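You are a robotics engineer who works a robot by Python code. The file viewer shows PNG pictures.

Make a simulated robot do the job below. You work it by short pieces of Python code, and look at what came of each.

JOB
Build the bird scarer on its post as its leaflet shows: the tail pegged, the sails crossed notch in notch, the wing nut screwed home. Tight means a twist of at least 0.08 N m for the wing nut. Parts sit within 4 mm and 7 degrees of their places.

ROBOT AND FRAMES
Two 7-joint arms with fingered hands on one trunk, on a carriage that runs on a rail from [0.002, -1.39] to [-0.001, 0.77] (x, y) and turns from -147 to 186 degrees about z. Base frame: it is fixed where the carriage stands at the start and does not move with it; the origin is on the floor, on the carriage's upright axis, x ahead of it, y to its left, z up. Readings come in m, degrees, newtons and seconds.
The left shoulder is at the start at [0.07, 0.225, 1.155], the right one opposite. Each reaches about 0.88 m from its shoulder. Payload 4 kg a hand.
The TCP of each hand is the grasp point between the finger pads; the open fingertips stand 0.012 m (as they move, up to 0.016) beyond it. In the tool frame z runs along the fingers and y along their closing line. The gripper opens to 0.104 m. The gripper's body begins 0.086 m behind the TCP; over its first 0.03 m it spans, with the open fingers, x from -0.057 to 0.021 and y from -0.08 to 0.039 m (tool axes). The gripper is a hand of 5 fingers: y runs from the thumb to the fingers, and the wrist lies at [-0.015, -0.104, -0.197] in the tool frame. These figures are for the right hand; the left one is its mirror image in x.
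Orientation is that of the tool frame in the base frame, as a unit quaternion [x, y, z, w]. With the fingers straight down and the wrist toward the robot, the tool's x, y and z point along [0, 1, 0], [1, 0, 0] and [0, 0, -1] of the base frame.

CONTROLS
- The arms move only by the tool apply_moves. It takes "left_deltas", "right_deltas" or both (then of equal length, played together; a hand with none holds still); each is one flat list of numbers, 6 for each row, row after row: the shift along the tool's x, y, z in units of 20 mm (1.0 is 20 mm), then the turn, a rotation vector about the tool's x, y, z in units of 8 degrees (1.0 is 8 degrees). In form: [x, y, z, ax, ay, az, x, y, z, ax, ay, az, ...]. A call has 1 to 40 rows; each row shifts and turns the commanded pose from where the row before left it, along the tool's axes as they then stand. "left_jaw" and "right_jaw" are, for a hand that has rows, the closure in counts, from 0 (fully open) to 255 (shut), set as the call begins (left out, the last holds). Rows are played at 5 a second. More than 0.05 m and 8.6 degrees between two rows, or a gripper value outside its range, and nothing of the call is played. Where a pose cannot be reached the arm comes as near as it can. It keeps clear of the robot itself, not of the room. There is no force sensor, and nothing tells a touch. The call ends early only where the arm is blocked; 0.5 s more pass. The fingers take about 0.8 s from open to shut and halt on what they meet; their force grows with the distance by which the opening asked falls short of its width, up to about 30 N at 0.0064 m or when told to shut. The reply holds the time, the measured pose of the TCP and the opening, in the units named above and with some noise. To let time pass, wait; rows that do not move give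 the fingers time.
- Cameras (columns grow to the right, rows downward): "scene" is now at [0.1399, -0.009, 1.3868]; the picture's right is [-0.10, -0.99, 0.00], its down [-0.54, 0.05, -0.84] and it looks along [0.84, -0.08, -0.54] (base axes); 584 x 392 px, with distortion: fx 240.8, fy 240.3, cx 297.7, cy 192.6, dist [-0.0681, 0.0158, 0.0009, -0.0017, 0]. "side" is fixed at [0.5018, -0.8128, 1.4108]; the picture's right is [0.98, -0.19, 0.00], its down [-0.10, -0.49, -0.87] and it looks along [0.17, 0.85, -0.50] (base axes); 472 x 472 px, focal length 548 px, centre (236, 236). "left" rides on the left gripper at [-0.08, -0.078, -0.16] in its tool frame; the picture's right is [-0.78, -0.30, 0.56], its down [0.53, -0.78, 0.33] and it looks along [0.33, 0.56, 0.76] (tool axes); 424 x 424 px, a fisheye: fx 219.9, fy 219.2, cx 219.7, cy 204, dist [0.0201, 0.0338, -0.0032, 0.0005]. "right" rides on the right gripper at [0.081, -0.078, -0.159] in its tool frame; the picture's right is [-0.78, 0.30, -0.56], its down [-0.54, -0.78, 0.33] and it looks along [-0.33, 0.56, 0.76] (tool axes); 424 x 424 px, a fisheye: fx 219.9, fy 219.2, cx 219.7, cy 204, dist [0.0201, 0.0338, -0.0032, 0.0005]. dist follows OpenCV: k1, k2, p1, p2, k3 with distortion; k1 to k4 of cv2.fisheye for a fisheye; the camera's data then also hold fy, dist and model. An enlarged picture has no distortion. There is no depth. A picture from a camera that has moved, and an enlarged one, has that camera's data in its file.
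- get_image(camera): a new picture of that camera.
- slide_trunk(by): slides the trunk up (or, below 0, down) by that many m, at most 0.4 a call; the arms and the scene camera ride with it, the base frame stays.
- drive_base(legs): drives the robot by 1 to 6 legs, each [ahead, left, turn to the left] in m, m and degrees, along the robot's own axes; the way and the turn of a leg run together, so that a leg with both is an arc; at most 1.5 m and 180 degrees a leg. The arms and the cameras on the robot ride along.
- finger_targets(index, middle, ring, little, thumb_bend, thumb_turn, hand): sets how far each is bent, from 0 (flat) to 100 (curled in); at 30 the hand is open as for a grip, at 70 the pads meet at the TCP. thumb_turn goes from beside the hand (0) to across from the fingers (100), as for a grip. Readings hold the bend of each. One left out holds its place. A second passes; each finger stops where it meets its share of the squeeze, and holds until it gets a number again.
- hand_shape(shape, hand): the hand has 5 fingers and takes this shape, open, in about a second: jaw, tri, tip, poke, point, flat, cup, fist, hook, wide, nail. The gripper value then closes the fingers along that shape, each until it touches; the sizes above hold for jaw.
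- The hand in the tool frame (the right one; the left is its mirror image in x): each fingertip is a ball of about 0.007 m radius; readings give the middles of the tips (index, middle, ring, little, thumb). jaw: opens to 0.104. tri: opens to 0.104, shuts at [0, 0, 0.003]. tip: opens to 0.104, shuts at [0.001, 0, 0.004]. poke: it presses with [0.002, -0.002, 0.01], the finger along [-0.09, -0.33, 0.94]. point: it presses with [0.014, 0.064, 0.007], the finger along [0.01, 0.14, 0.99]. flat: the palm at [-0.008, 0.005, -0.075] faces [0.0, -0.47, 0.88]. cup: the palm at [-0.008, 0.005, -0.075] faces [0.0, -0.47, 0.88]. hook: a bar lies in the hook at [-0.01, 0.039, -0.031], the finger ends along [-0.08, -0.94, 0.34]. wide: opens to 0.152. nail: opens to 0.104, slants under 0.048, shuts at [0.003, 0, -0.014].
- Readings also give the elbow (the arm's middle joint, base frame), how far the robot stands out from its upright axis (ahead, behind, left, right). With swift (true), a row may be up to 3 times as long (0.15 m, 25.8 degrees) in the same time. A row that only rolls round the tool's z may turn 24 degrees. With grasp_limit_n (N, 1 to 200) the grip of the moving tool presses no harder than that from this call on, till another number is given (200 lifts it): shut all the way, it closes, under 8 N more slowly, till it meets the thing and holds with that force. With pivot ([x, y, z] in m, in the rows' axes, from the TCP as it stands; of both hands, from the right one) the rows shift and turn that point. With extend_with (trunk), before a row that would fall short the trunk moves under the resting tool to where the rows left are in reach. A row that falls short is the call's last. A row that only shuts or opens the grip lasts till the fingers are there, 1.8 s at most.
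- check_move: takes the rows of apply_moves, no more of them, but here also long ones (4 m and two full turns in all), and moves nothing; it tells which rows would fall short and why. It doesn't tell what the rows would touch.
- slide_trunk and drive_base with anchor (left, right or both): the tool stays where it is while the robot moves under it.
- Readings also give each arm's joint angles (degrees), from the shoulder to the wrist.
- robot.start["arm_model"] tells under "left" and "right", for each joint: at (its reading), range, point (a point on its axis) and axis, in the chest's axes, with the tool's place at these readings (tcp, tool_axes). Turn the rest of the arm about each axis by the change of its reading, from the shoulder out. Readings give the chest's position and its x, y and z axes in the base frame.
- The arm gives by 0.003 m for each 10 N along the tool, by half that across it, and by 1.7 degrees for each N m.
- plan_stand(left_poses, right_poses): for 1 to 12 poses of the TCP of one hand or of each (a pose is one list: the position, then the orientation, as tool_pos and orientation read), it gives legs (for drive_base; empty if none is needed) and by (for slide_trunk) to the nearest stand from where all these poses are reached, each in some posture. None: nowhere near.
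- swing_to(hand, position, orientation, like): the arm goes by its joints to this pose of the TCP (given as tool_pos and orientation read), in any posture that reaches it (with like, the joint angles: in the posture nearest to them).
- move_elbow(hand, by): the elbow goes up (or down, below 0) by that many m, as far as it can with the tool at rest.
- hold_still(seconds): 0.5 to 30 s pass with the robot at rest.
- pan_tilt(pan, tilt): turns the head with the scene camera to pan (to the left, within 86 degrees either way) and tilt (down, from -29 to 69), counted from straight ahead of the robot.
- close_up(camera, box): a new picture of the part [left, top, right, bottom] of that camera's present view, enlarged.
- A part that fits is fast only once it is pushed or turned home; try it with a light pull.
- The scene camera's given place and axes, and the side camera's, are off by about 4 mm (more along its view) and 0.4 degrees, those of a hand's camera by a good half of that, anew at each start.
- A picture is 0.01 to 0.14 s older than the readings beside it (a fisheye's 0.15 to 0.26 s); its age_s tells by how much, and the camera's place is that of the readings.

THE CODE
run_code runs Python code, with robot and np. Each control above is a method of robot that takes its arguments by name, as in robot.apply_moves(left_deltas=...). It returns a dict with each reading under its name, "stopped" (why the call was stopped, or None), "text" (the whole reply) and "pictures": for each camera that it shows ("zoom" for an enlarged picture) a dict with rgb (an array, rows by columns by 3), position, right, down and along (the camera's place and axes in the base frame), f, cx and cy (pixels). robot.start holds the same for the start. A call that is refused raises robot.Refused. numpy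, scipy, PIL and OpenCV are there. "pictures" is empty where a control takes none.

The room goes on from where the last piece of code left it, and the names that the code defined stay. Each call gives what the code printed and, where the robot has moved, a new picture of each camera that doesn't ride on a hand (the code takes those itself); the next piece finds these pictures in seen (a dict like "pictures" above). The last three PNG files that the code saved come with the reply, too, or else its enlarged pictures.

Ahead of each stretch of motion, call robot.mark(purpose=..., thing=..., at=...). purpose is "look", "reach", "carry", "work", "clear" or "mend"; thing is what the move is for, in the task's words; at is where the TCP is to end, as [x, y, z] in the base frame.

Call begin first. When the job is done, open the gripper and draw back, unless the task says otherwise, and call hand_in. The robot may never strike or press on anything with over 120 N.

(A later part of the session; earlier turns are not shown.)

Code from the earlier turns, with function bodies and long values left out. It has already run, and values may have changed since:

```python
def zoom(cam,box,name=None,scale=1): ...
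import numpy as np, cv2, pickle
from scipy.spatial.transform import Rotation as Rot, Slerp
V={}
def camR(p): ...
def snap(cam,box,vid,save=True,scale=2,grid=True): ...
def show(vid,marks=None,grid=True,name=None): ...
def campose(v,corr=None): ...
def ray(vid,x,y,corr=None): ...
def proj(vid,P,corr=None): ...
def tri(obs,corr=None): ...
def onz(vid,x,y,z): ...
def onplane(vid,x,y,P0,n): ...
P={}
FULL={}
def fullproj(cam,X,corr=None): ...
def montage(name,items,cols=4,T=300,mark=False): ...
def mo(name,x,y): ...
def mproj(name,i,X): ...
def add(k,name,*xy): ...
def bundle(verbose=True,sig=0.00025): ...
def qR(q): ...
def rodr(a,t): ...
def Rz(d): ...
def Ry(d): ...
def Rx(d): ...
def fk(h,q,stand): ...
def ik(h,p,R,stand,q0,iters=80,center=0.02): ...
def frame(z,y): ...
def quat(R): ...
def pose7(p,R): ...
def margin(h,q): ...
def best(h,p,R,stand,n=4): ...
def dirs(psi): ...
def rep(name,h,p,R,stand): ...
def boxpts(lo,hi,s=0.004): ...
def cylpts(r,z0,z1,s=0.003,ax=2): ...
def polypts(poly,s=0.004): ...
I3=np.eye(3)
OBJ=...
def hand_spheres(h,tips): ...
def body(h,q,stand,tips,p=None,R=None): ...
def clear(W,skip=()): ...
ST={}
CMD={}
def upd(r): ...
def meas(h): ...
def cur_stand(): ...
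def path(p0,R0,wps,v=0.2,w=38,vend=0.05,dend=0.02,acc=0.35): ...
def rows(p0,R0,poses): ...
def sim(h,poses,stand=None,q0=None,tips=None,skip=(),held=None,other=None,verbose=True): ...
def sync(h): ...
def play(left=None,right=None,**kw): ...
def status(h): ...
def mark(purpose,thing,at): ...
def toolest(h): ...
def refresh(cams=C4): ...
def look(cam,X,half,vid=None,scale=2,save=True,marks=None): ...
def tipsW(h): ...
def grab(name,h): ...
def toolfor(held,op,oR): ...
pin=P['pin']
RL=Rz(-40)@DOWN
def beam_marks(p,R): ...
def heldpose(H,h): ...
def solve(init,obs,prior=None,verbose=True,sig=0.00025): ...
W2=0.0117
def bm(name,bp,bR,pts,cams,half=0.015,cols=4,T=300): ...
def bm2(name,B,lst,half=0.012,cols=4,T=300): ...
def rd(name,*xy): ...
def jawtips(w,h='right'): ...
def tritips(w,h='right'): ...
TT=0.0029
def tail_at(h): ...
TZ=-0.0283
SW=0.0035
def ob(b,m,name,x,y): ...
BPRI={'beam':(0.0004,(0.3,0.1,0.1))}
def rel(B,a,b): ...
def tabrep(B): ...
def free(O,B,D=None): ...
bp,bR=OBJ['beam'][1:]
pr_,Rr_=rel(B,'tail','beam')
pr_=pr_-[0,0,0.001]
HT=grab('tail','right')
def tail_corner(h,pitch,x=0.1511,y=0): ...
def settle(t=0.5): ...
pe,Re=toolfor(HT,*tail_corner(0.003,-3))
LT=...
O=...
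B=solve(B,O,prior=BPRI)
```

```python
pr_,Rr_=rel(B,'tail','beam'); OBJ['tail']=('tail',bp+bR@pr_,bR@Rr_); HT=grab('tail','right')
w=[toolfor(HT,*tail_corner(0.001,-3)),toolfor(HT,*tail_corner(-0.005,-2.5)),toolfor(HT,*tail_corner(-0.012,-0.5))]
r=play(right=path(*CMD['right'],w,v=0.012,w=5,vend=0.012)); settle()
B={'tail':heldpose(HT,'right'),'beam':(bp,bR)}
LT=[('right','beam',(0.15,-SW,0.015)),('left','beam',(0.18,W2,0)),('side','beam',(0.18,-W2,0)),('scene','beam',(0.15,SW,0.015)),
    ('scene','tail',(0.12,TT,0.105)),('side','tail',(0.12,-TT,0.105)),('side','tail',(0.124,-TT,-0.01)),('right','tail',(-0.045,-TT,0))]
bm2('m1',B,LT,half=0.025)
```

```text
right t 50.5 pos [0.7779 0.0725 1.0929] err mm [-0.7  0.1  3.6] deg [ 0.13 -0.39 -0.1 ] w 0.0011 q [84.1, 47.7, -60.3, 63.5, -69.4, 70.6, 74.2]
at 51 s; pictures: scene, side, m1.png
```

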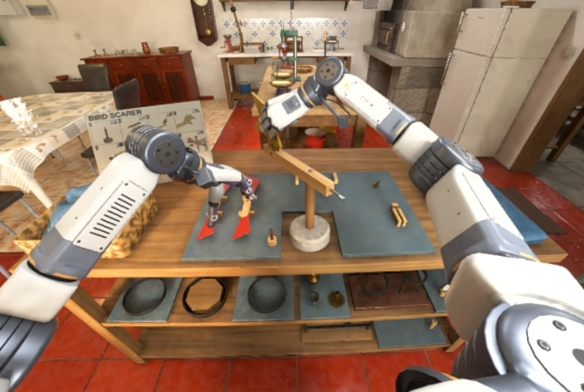

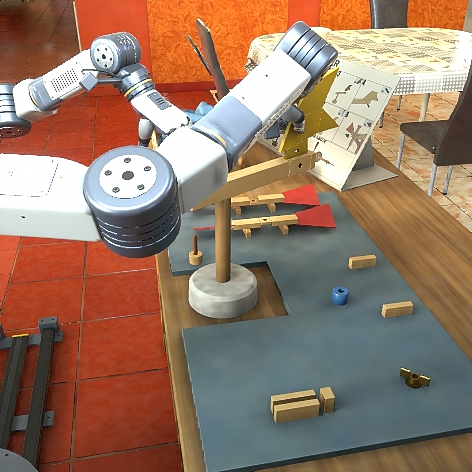

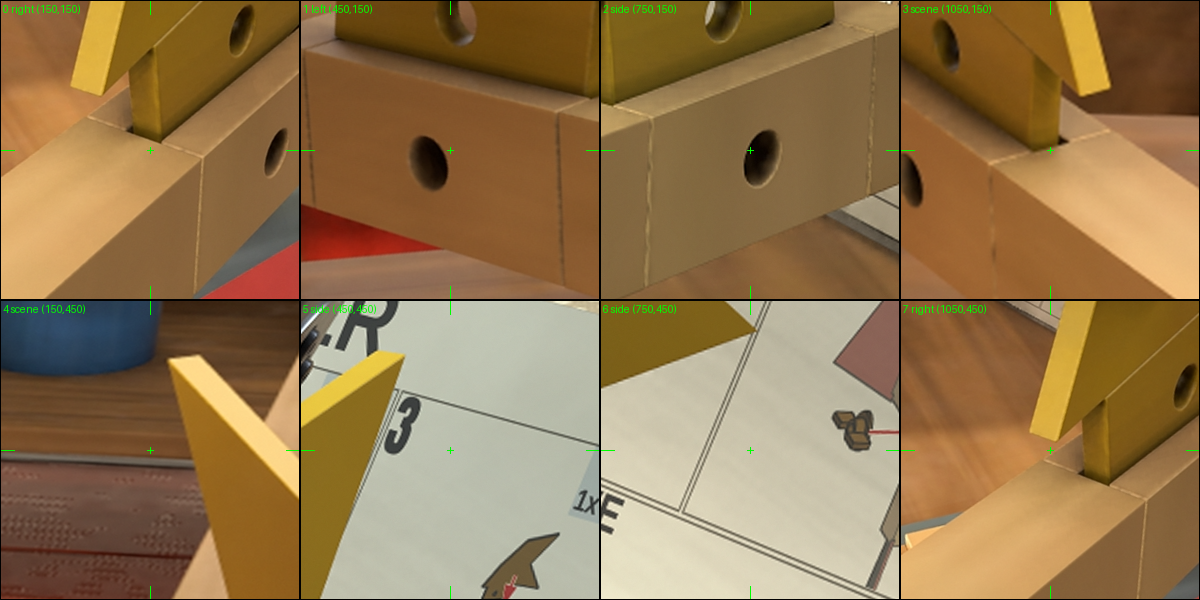

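```python
O=rd('m1',(160,143),(429,163),(762,158),(1028,153),(168,360),(405,355),(758,331),(1057,441))
O+=[ob('beam',(0.18,-W2,0),'m1',276,153),ob('tail',(0,-TT,-0.015),'m1',241,30),ob('tail',(0,TT,-0.015),'m1',457,21),ob('tail',(0,-TT,-0.015),'m1',723,14),ob('tail',(0,TT,-0.015),'m1',946,46),ob('tail',(-0.045,TT,0),'m1',1082,97),ob('beam',(0.15,-W2,0.015),'m1',203,156),ob('beam',(0.15,W2,0.015),'m1',89,116)]
B2=solve(B,O,prior={'beam':(0.004,(0.5,1,1))}); tabrep(B2)
bm2('m2',B2,[('right','tail',(0.029,-TT,TZ)),('left','tail',(0.029,TT,TZ)),('side','tail',(0.029,-TT,TZ)),('scene','tail',(0.029,TT,TZ)),('scene',None,pin),('left',None,pin),('scene',None,[pin[0]-0.052,pin[1]-0.034,0.821]),('left',None,[pin[0]-0.06,pin[1]+0.01,0.821])],half=0.012)
```

```text
res mm [0.22 0.31 0.14 0.43 0.19 0.29 0.42 0.29 0.22 0.36 0.32 0.17 0.04 0.37 0.27 0.19]
 cam left [-0.   0.2  0.4] [ 0.01 -0.02  0.01]
 cam right [-0.4 -0.5 -0.6] [-0.01  0.   -0.01]
 cam scene [-0.1  0.1 -0. ] [0.   0.   0.01]
 cam side [ 0. -0.  0.] [ 0. -0. -0.]
  tail [0.7819 0.072  1.0631] ypr [33.19 -5.44 -0.46] d [3.2 1.4 3.8] [-0.1 -7.2 -0. ] sd [0.42 0.31 0.25] [0.17 0.1  0.14]
  beam [ 0.6313 -0.0255  1.0342] ypr [32.71  3.02 -0.27] d [ 4.8  2.3 -0.5] [ 0.1  0.8 -0.4] sd [0.44 1.28 1.07] [0.39 0.35 0.44]
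front [ 2.12  0.21 -8.92] rear [ 1.48  0.66 -0.38] rot [-0.18 -8.46  0.43]
at 51 s; pictures: m2.png
```

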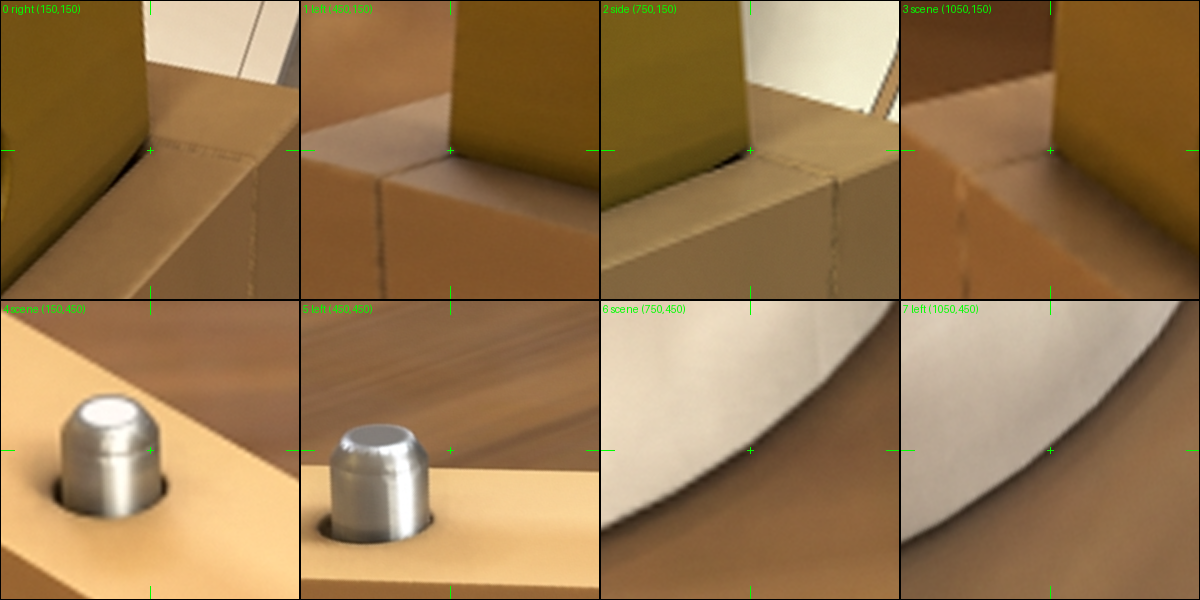

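```python
pm=(FULL['right']['tool']+meas('right')[0])/2+solve.D['right'][:3]*0.5; Rm=meas('right')[1]; print(pm,CMD['right'][0])
tp_,tR=B2['tail']; Hn=('tail',Rm.T@(tp_-pm),Rm.T@tR); print(Hn[1],HT[1])
f=0.75
Hm_=('tail',Hn[1]*f+HT[1]*(1-f),Slerp([0,1],Rot.from_matrix(np.array([HT[2],Hn[2]])))(f).as_matrix())
pe,Re=toolfor(Hm_,*tail_corner(-0.002,-4,x=0.1507)); print((pe-CMD['right'][0])*1000,np.degrees(Rot.from_matrix(Re@CMD['right'][1].T).as_rotvec()))
mark('mend','tail',pe)
r=play(right=path(*CMD['right'],[(pe,Re)],v=0.012,w=5,vend=0.012)); settle(0.8)
HT=Hm_
B={'tail':heldpose(HT,'right'),'beam':(bp,bR)}
LT=[('right','tail',(-0.045,-TT,0)),('right','tail',(0.029,-TT,TZ)),('left','tail',(0,TT,-0.015)),('left','tail',(0.029,TT,TZ)),
    ('scene','tail',(-0.029,TT,TZ)),('scene',None,pin),('side','tail',(0,-TT,-0.015)),('side','tail',(0.029,-TT,TZ)),
    ('scene','tail',(0.12,TT,0.105)),('side','tail',(0.12,-TT,0.105)),('left',None,pin),('right','tail',(-0.029,-TT,TZ))]
bm2('m1',B,LT,half=0.014)
```

```text
[0.777  0.0716 1.0925] [0.7786 0.0724 1.0893]
[ 0.0182 -0.001   0.0236] [ 0.022  -0.0016  0.0205]
[-3.3654 -3.2076 11.4963] [-0.7425  1.4413 -0.0121]
right t 52.5 pos [0.7755 0.0688 1.1008] err mm [ 0.3 -0.4 -0. ] deg [ 0.31 -0.06  0.01] w 0.001 q [85.7, 47.2, -60.5, 62.0, -69.2, 73.2, 75.2]
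at 53 s; pictures: scene, side, m1.png
```

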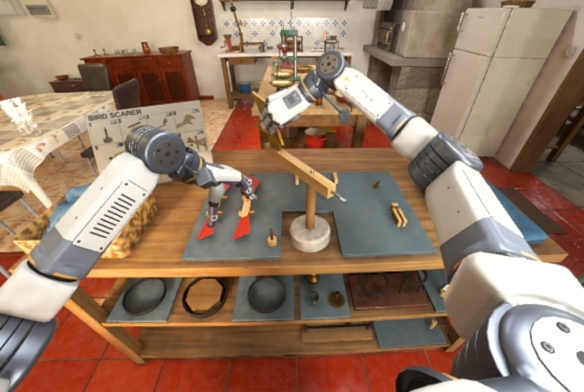

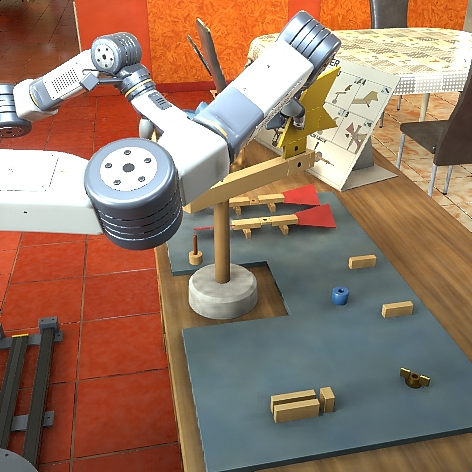

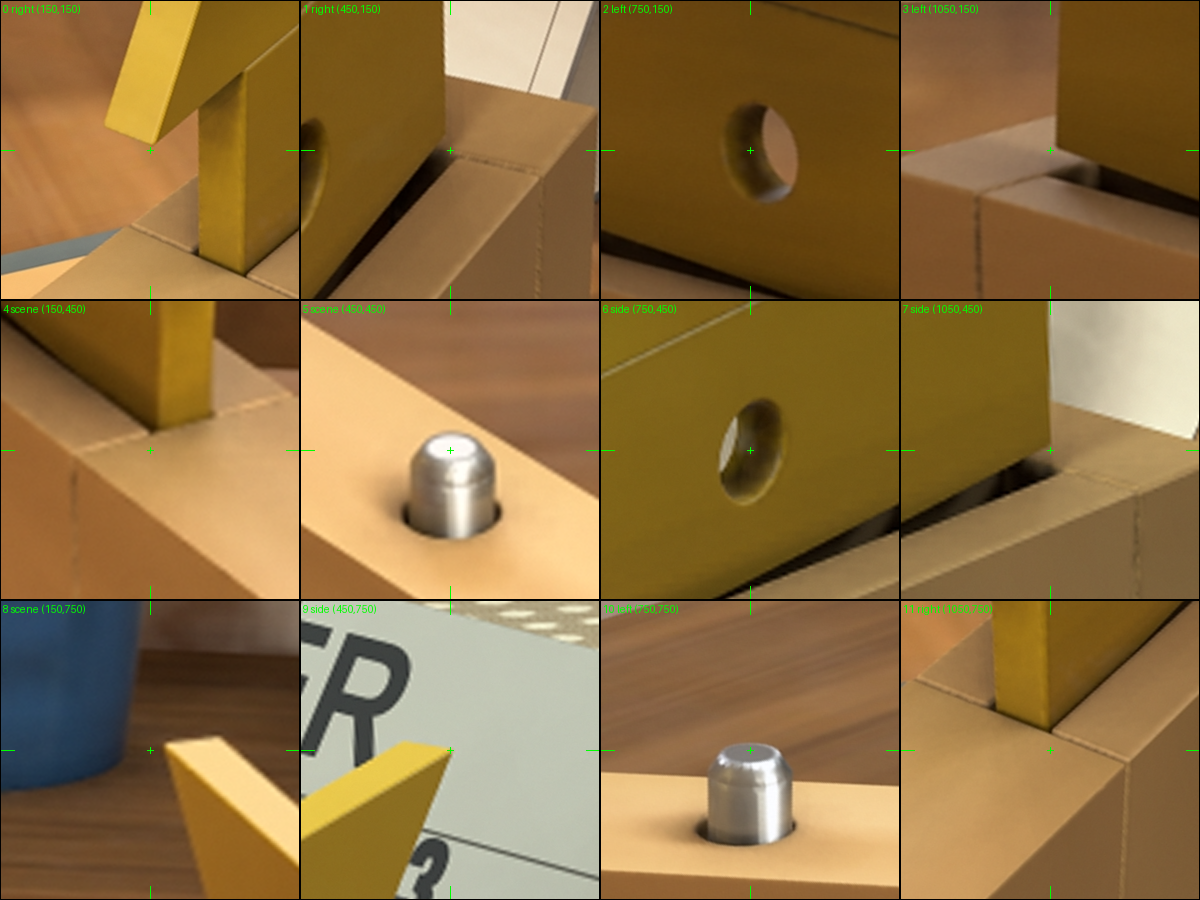

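```python
O=rd('m1',(153,146),(445,138),(760,152),(1056,147),(451,448),(754,452),(1051,449),(165,745),(452,753),(750,754))
O+=[ob('beam',(0.21,-SW,0.015),'m1',457,155),ob('beam',(0.225,-W2,0.015),'m1',596,107),ob('beam',(0.21,-W2,0.015),'m1',540,174),ob('beam',(0.21,SW,0.015),'m1',1043,173),ob('beam',(0.21,W2,0.015),'m1',978,192),ob('beam',(0.21,-SW,0.015),'m1',1060,471),ob('beam',(0.21,-W2,0.015),'m1',1139,494),
    ob('beam',(0.15,W2,0.015),'m1',76,454),ob('beam',(0.15,-W2,0.015),'m1',295,395),ob('beam',(0.15,-W2,0.015),'m1',1127,763),ob('beam',(0.15,W2,0.015),'m1',914,680),ob('tail',(-0.045,TT,0),'m1',104,124),
    ob('tail',('line',(-0.029,-TT,0),(-0.029,-TT,TZ)),'m1',1050,720),ob('tail',('line',(-0.029,TT,0),(-0.029,TT,TZ)),'m1',995,695),ob('tail',('line',(-0.029,TT,0),(-0.029,TT,TZ)),'m1',158,420),ob('tail',('line',(-0.029,-TT,0),(-0.029,-TT,TZ)),'m1',213,405)]
B=solve(B,O,prior={'beam':(0.0005,(0.3,0.2,1))}); tabrep(B)
```

```text
res mm [0.07 0.14 0.18 0.29 0.04 0.12 0.18 0.16 0.39 0.15 0.18 0.15 0.12 0.03 0.03 0.48 0.47 0.14 0.12 0.23 0.1  0.1  0.05 0.16 0.12 0.02]
 cam left [-0.2  0.2  0.4] [-0.03  0.03  0.03]
 cam right [ 0.1 -0.5 -0.8] [-0.04  0.02 -0.04]
 cam scene [-0.1  0.1 -0.1] [-0.    0.01  0.01]
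 cam side [0. 0. 0.] [ 0. -0. -0.]
  tail [0.7786 0.0674 1.0713] ypr [33.59 -1.95  0.22] d [-0.3 -0.7  0.1] [ 0.6 -0.2  0.4] sd [0.23 0.19 0.19] [0.19 0.11 0.18]
  beam [ 0.6285 -0.0305  1.0348] ypr [33.17  2.25 -0.28] d [-0.2 -0.4 -0.1] [0.1 0.  0. ] sd [0.24 0.4  0.36] [0.27 0.11 0.13]
front [-0.28 -0.28 -1.88] rear [-0.43  0.13  2.37] rot [ 0.5  -4.2   0.43]
at 53 s; pictures: none, as the robot has not moved
```

```python
bp,bR=B['beam']; OBJ['beam']=('beam',bp,bR); OBJ['tail']=('tail',)+B['tail']; HT=grab('tail','right')
p0,R0=CMD['right']; pe=p0+bR@[-0.0004,0,-0.006]
mark('carry','tail',toolfor(HT,*tail_at(-0.0285))[0])
r=play(right=path(p0,R0,[(pe,R0)],v=0.008,vend=0.008)); settle()
B={'tail':heldpose(HT,'right'),'beam':(bp,bR)}
LT=[('right','tail',(0.029,-TT,TZ)),('left','tail',(0.029,TT,TZ)),('scene',None,pin),('side','tail',(0.029,-TT,TZ)),
    ('scene','tail',(0.12,TT,0.105)),('side','tail',(0.12,-TT,0.105)),('left','tail',(0,TT,-0.015)),('right','tail',(-0.045,-TT,0))]
bm2('m1',B,LT,half=0.014)
```

```text
right t 54.4 pos [0.7756 0.0686 1.0953] err mm [ 0.9 -0.2  0.5] deg [-0.24 -0.03  0.07] w 0.0011 q [85.4, 47.1, -60.7, 62.1, -69.4, 73.0, 75.1]
at 55 s; pictures: scene, side, m1.png
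```

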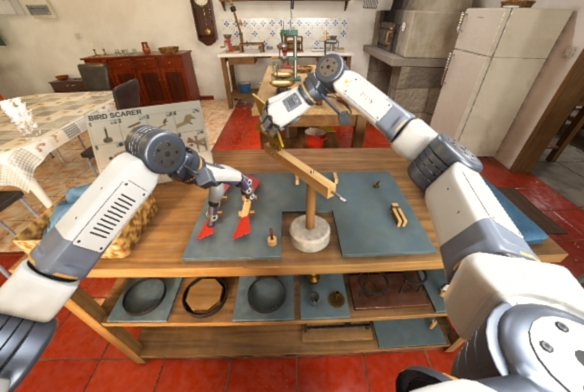

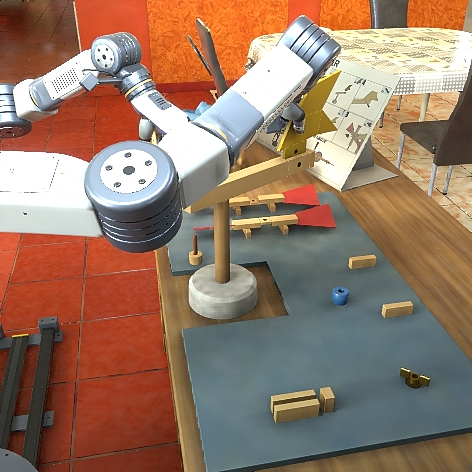

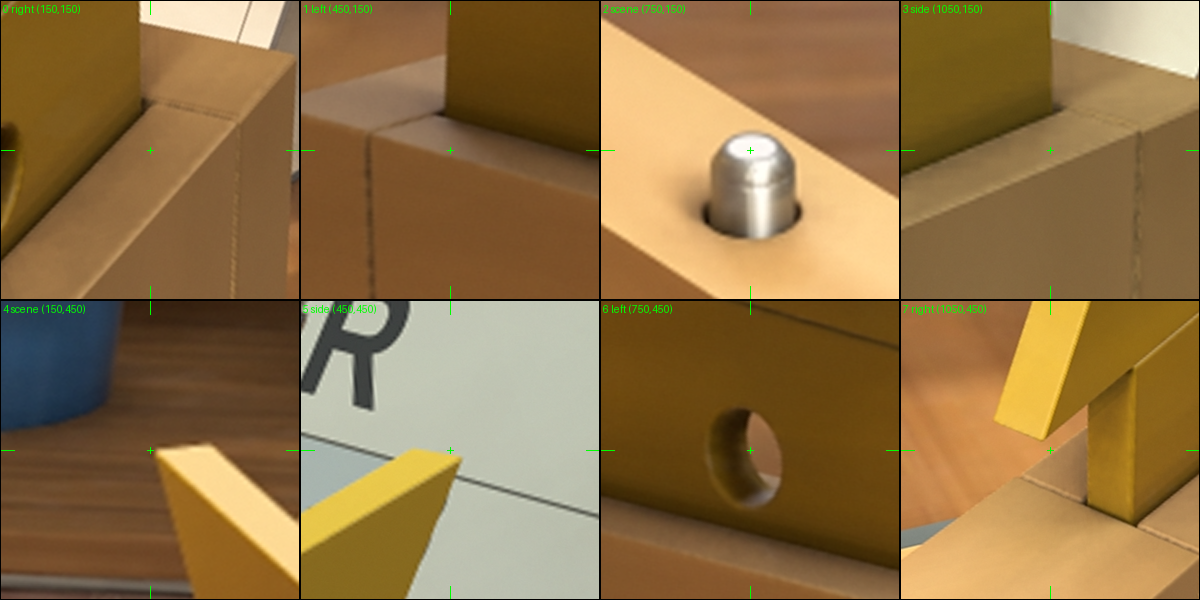

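```python
w=[toolfor(HT,*tail_corner(-0.015,-1.2,x=0.1508)),toolfor(HT,bp+bR@[0.1797,0,0.0155],bR@Ry(-0.3))]
r=play(right=path(*CMD['right'],w,v=0.014,w=5,vend=0.01)); settle()
B={'tail':heldpose(HT,'right'),'beam':(bp,bR)}
LT=[('right','beam',(0.18,-W2,0)),('left','beam',(0.18,W2,0)),('scene',None,pin),('side','beam',(0.18,-W2,0)),
    ('scene','tail',(0.12,TT,0.105)),('side','tail',(0.12,-TT,0.105)),('left','tail',(-0.045,TT,0)),('right','tail',(-0.045,-TT,0)),
    ('side','tail',(0.124,-TT,-0.01)),('left','beam',(0.225,W2,0.015)),('scene','beam',(0.18,W2,0)),('side','tail',(-0.045,-TT,0))]
bm2('m1',B,LT,half=0.014)
```

```text
right t 57.7 pos [0.7785 0.0704 1.0741] err mm [ 1.  -0.9  1.3] deg [-0.16 -0.19  0.19] w 0.0 q [85.2, 45.2, -62.2, 58.9, -70.1, 74.7, 75.6]
at 58 s; pictures: scene, side, m1.png
```

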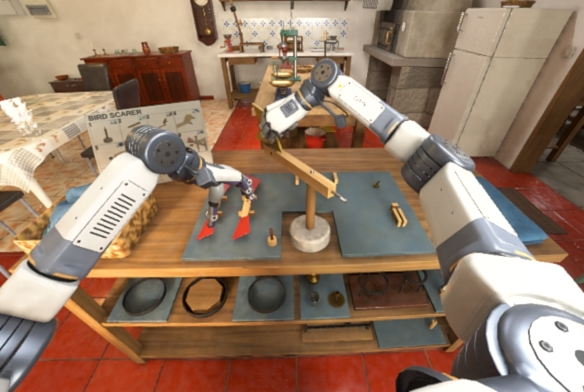

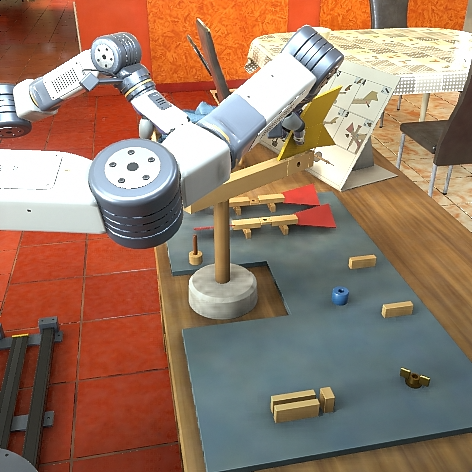

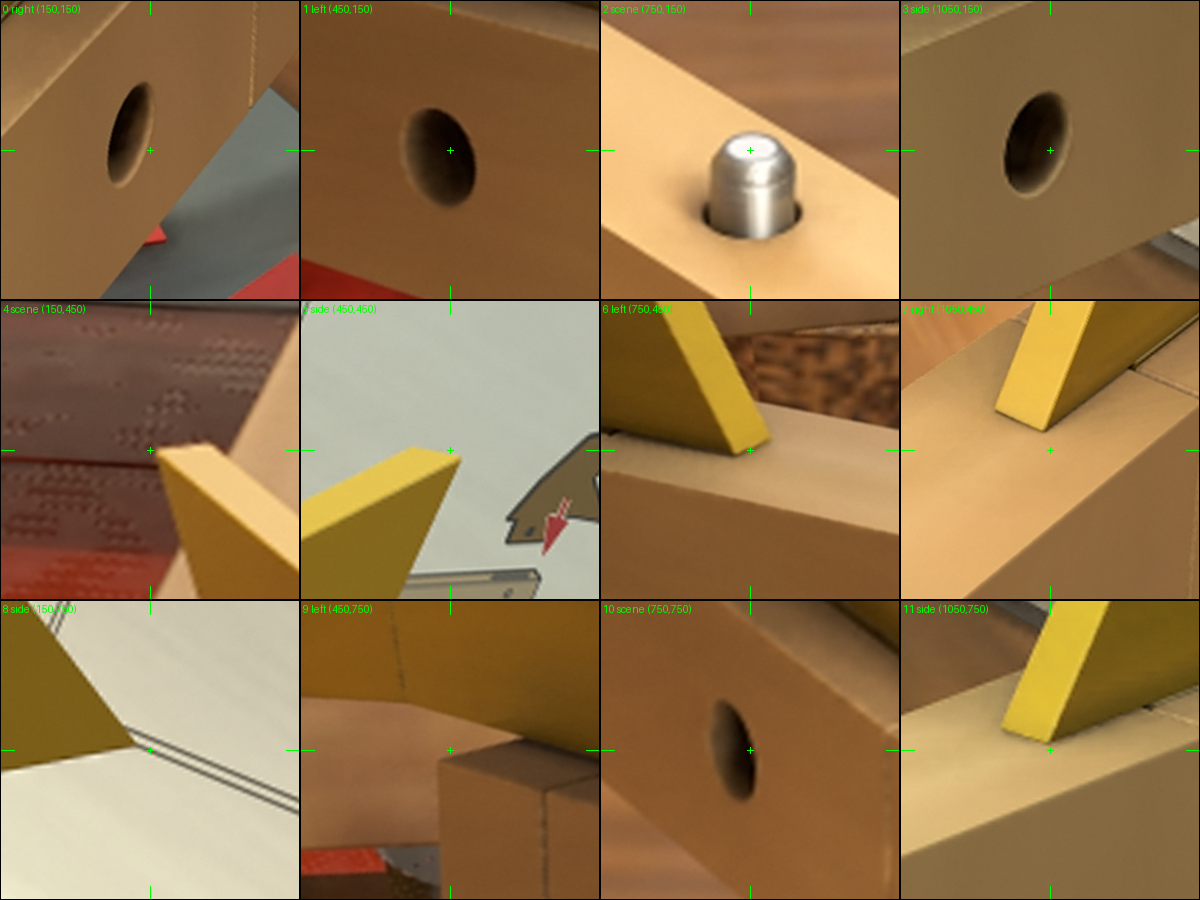

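```python
O=rd('m1',(130,134),(438,158),(751,148),(1038,145),(156,452),(462,460),(737,456),(1045,432),(137,745),(439,761),(733,751),(1051,742))
O+=[ob('tail',(0.06,TT,0),'m1',404,702),ob('tail',(-0.045,-TT,0),'m1',771,439),ob('tail',(-0.045,TT,0),'m1',996,409),ob('tail',(-0.045,TT,0),'m1',1002,728)]
B=solve(B,O,prior={'beam':(0.0003,(0.5,0.2,1))})
p,R=rel(B,'tail','beam'); print('hole off',((p+R@[0,0,-0.015]-[0.18,0,0])*1000).round(2),np.degrees(Rot.from_matrix(R).as_rotvec()))
```

```text
res mm [0.11 0.16 0.08 0.08 0.3  0.57 0.13 0.02 0.32 0.35 0.25 0.32 0.13 0.24 0.05 0.03]
 cam left [-0.3  0.2  0.4] [-0.   -0.02  0.03]
 cam right [ 0.1 -0.5 -0.6] [-0.03  0.01 -0.01]
 cam scene [-0.2  0.  -0. ] [-0.   -0.    0.01]
 cam side [-0. -0. -0.] [-0.  0. -0.]
  tail [0.7795 0.0699 1.043 ] ypr [33.48  2.13  1.24] d [ 1.1  1.3 -0.2] [1.5 0.2 0.3] sd [0.27 0.25 0.2 ] [0.18 0.08 0.11]
  beam [ 0.6286 -0.0303  1.0348] ypr [33.69  2.26 -0.14] d [0.2 0.1 0. ] [0.1 0.  0.5] sd [0.23 0.29 0.27] [0.41 0.1  0.12]
hole off [0.69 0.01 0.31] [ 1.3828 -0.13   -0.2102]
at 58 s; pictures: none, as the robot has not moved
```

```python
bp,bR=B['beam']; OBJ['beam']=('beam',bp,bR); OBJ['tail']=('tail',)+B['tail']
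OBJ['peg']=('peg',P['peg']-[0,0,0.03],I3)
def arm_body(h): return body(h,ST[h+'_joint angles'],cur_stand(),ST[h+'_fingertips'],*CMD[h])
pg=P['peg']+[0,0,-0.007+0.0035]
pA=path(*CMD['left'],[(pg+[-0.004,0.008,0.045],RL),(pg+[0,0,0.018],RL)],v=0.12,vend=0.05)
q=sim('left',pA+[(pg,RL)],tips=tritips(0.03,'left'),other=arm_body('right'))
u_,n_=bR[:,0],bR[:,1]; hole=bp+bR@[0.18,W2,0]
Ri=frame(-n_,u_); pi_=hole+n_*(0.0183-0.0035)
pB=path(pg,RL,[(pg+[0,0,0.04],RL),([0.62,0.17,1.0],Rz(-5)@frame([0.3,-0.5,-0.8],[1,0,0])),(pi_+n_*0.09,Ri),(pi_+n_*0.05,Ri)])
q=sim('left',pB+[(pi_,Ri)],q0=q,tips=tritips(0.008,'left'),other=arm_body('right'),held=('peg',np.array([0,0,0.0265]),I3))
print(robot.check_move(left_deltas=rows(*CMD['left'],pA+pB+[(pi_,Ri)]))['text'])
```

```text
left 10 rows; ik err 0.0000 margin (np.float64(16.80893149806957), 8, array([ 69.,  -6., -67.,  66.,  63., -66.,  -4.])) end q [ 68.  -6. -68.  65.  62. -64.  -4.] elbow [0.259 0.332 1.035]
  clear: {'post': (31, 9, 23), 'peg': (11, 9, 52), 's2': (50, 9, 52), 'room': (47, 9, 30)}
left 23 rows; ik err 0.0000 margin (np.float64(7.645027168800995), 22, array([ 59., -15., -48.,  44.,  60.,  -8.,  66.])) end q [ 59. -15. -48.  44.  60.  -8.  66.] elbow [0.256 0.273 0.999]
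  clear: {'post': (44, 0, 23), 'beam': (4, 22, 52), 'tail': (13, 22, 30), 's2': (57, 0, 52), 'room': (57, 0, 30), 'otherarm': (21, 22, 23), 'held-post': (49, 0, 41), 'held-beam': (1, 22, 39), 'held-tail': (1, 22, 25), 'held-s2': (59, 1, 53), 'held-room': (11, 0, 60)}
every row is in reach
left fingertips at the last pose, as now bent (base frame): [[0.814, 0.121, 1.032], [0.815, 0.12, 1.015], [0.813, 0.124, 0.998], [0.799, 0.138, 0.983], [0.716, 0.057, 1.03]]
at 58 s; pictures: scene, side
```

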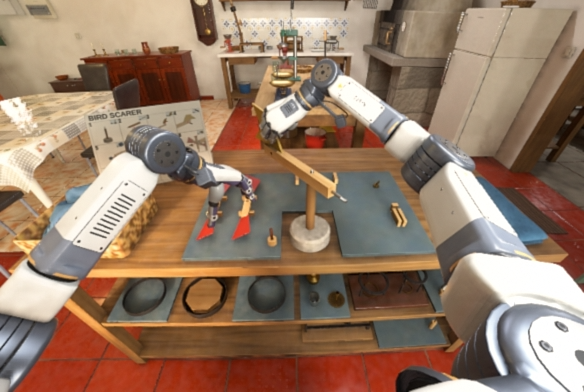

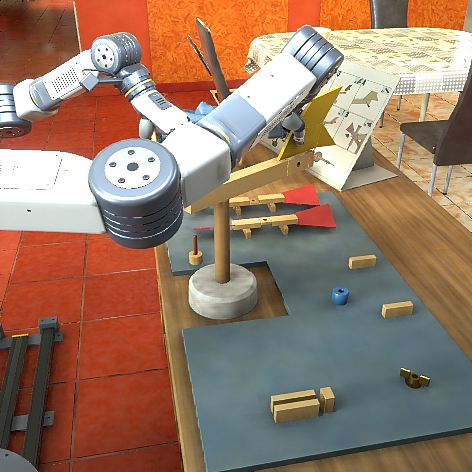

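```python
mark('reach','peg',pg)
upd(robot.hand_shape(shape='tri',hand='left'))
pA=path(*CMD['left'],[(pg+[-0.003,0.006,0.045],RL),(pg,RL)],v=0.11,vend=0.04)
p0,R0=CMD['right']; pe=p0+bR@[-0.0007,0,-0.0005]
rp=[(p0+(pe-p0)*min(1,(i+1)/4),R0) for i in range(len(pA))]
r=play(left=pA,right=rp,left_jaw=185); settle()
print(ST['left_fingertips'],FULL['left']['tool']-CMD['left'][0])
tl=tipsW('left')
for c,v in(('left','A1'),('scene','A2')): look(c,P['peg']+[0,0,-0.005],0.035,v,marks=[P['peg'],tl[0],tl[1],tl[4]])
```

```text
left t 61.6 pos [0.5962 0.0805 0.8891] err mm [1.9 0.1 1. ] deg [0.   0.   0.05] w 0.0285 q [77.1, -3.9, -83.0, 65.1, 75.0, -54.5, 0.0]
right t 61.6 pos [0.7773 0.0703 1.0726] err mm [ 0.4 -0.6  0.3] deg [-0.16 -0.19  0.19] w 0.0 q [84.9, 45.4, -62.1, 59.4, -70.0, 74.5, 75.7]
[[-0.0077, 0.021, 0.004], [0.0091, 0.0212, 0.0036], [0.0245, -0.0068, -0.0548], [0.037, -0.008, -0.0624], [-0.0001, -0.0214, 0.0029]] [-0.0006 -0.0013  0.0001]
at 62 s; pictures: scene, side, A1.png, A2.png
```

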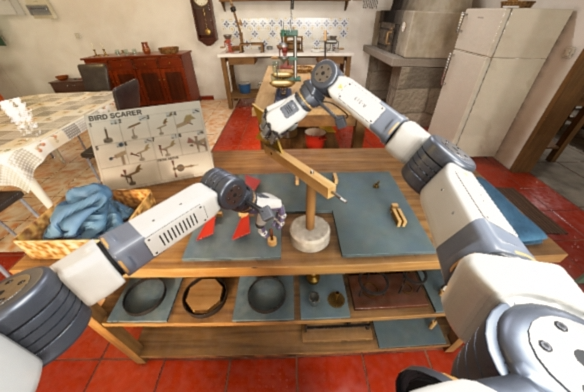

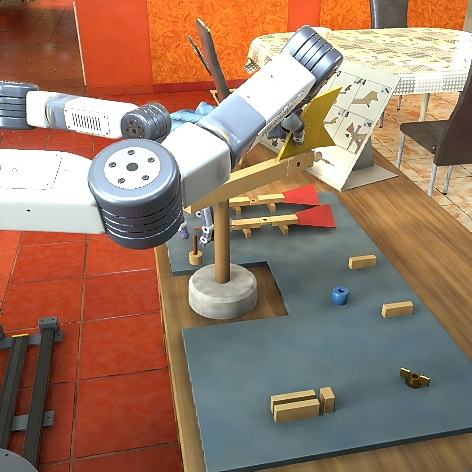

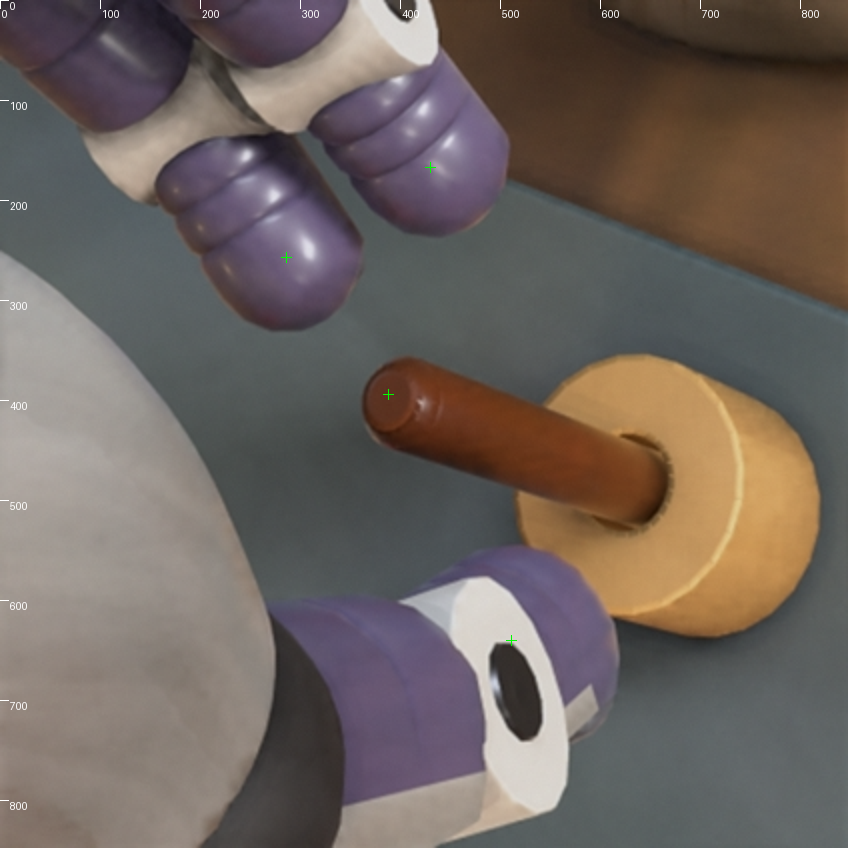

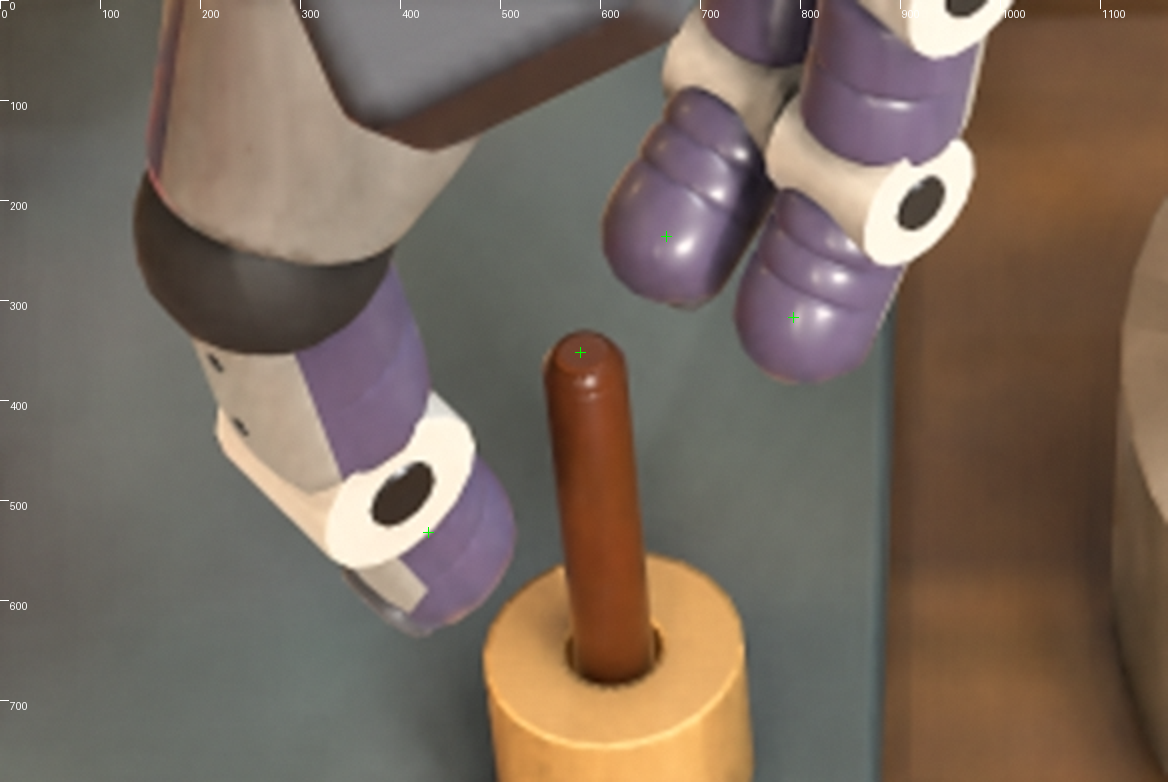

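```python
r=play(left=[CMD['left']],left_jaw=255,grasp_limit_n=8); settle()
print(ST['left_fingertips'],ST['left_gripper_width'],ST['right_fingertips'])
tl=tipsW('left')
for c,v in(('left','A1'),('scene','A2'),('side','A3')): look(c,P['peg']+[0,0,-0.015],0.04,v,marks=[P['peg'],tl[0],tl[1],tl[4]])
```

```text
left t 64.3 pos [0.5959 0.0807 0.8891] err mm [1.6 0.3 1. ] deg [0.   0.   0.05] w 0.0001 q [77.0, -3.9, -83.0, 65.2, 74.9, -54.6, 0.1]
[[-0.0078, 0.0039, 0.0036], [0.0095, 0.0066, 0.0026], [0.0252, -0.0054, -0.0644], [0.037, -0.0056, -0.0689], [-0.0009, -0.0031, 0.0015]] 0.0 [[0.0058, 0.006, 0.0048], [-0.0107, 0.0056, 0.0038], [-0.0277, 0.0032, 0.001], [-0.0418, 0.0012, -0.0131], [-0.0004, -0.0097, 0.0028]]
at 65 s; pictures: scene, side, A1.png, A2.png, A3.png
```

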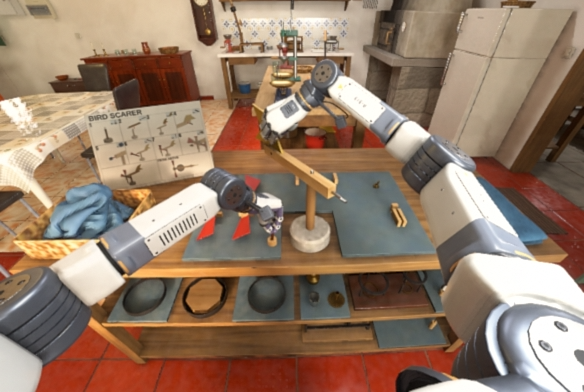

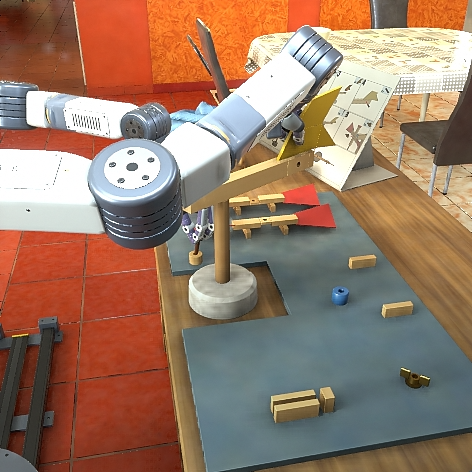

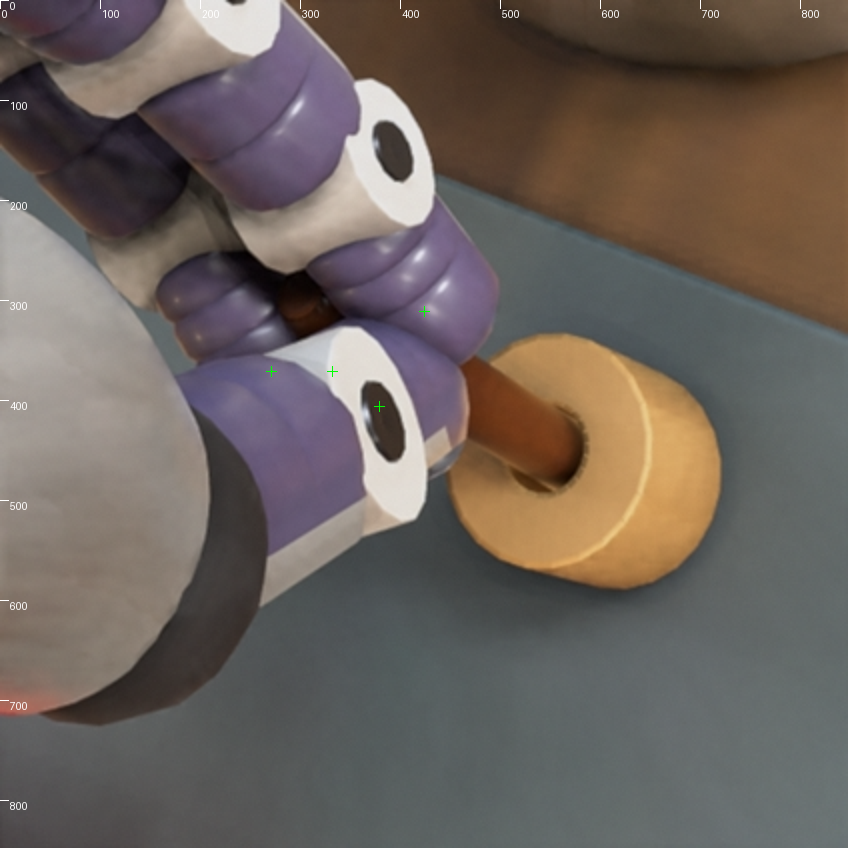

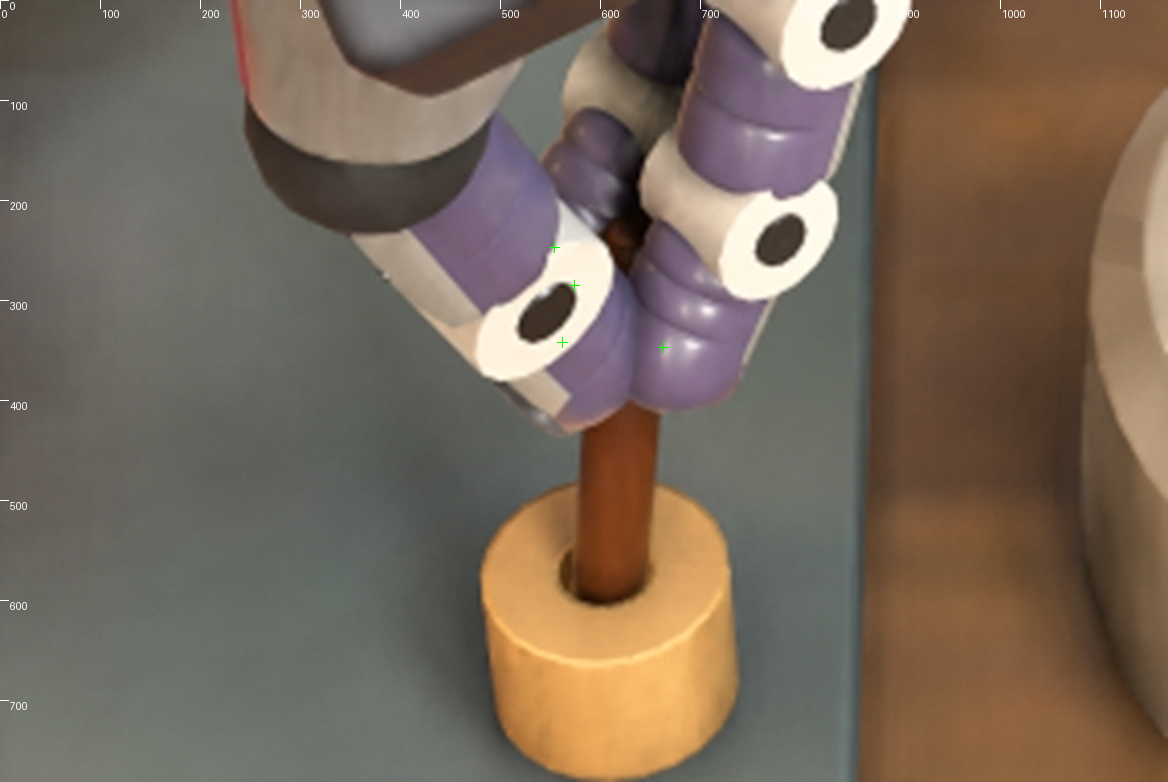

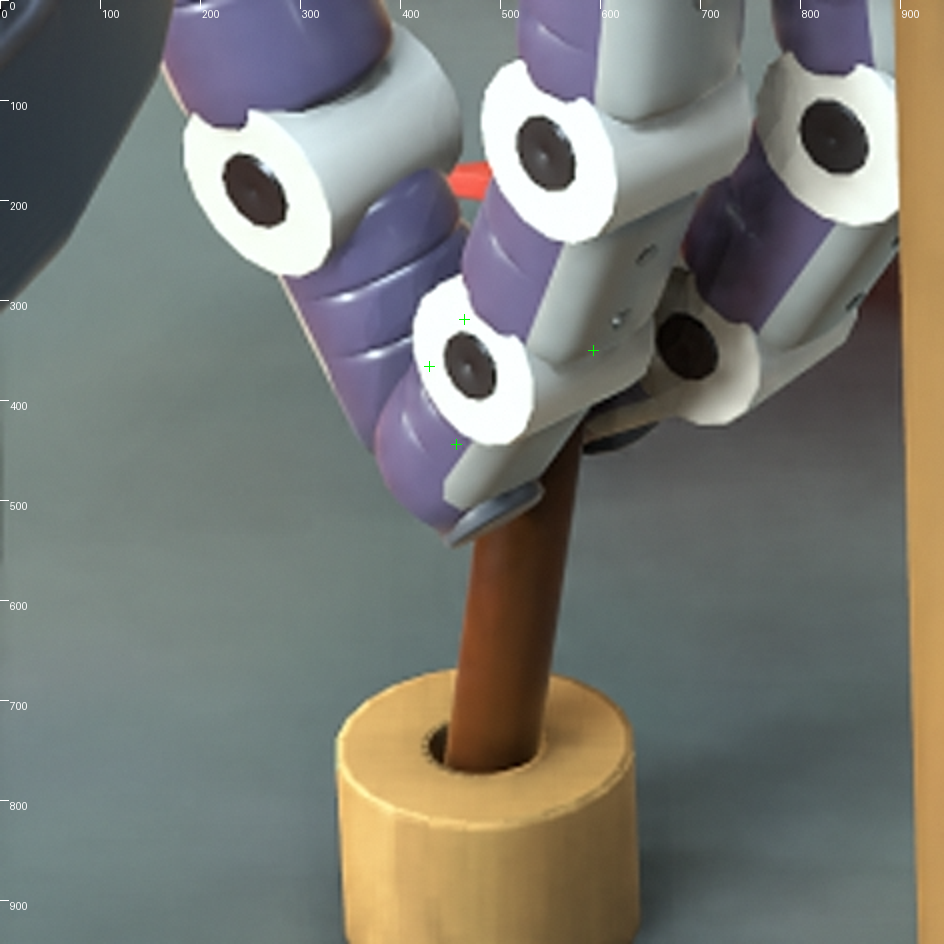

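```python
mark('mend','peg',pg)
r=play(left=[CMD['left']],left_jaw=215)
r=play(left=[CMD['left']],left_jaw=251); settle()
print(ST['left_fingertips'],ST['left_gripper_width'])
tl=tipsW('left')
for c,v in(('left','A1'),('scene','A2'),('side','A3')): look(c,P['peg']+[0,0,-0.015],0.04,v,marks=[P['peg'],tl[0],tl[1],tl[4]])
```

```text
left t 65.8 pos [0.5963 0.0804 0.8895] err mm [2.  0.  1.4] deg [ 0.05 -0.1   0.05] w 0.0187 q [77.1, -3.9, -83.0, 65.2, 74.9, -54.5, 0.0]
left t 67.7 pos [0.5961 0.0805 0.8893] err mm [1.8 0.1 1.2] deg [0.   0.   0.05] w 0.0009 q [77.1, -3.9, -83.0, 65.2, 74.9, -54.6, 0.1]
[[-0.0079, 0.006, 0.004], [0.0092, 0.0016, 0.003], [0.0248, -0.0061, -0.0633], [0.0362, -0.0064, -0.0698], [-0.0004, -0.006, 0.0019]] 0.0002
at 68 s; pictures: scene, side, A1.png, A2.png, A3.png
```

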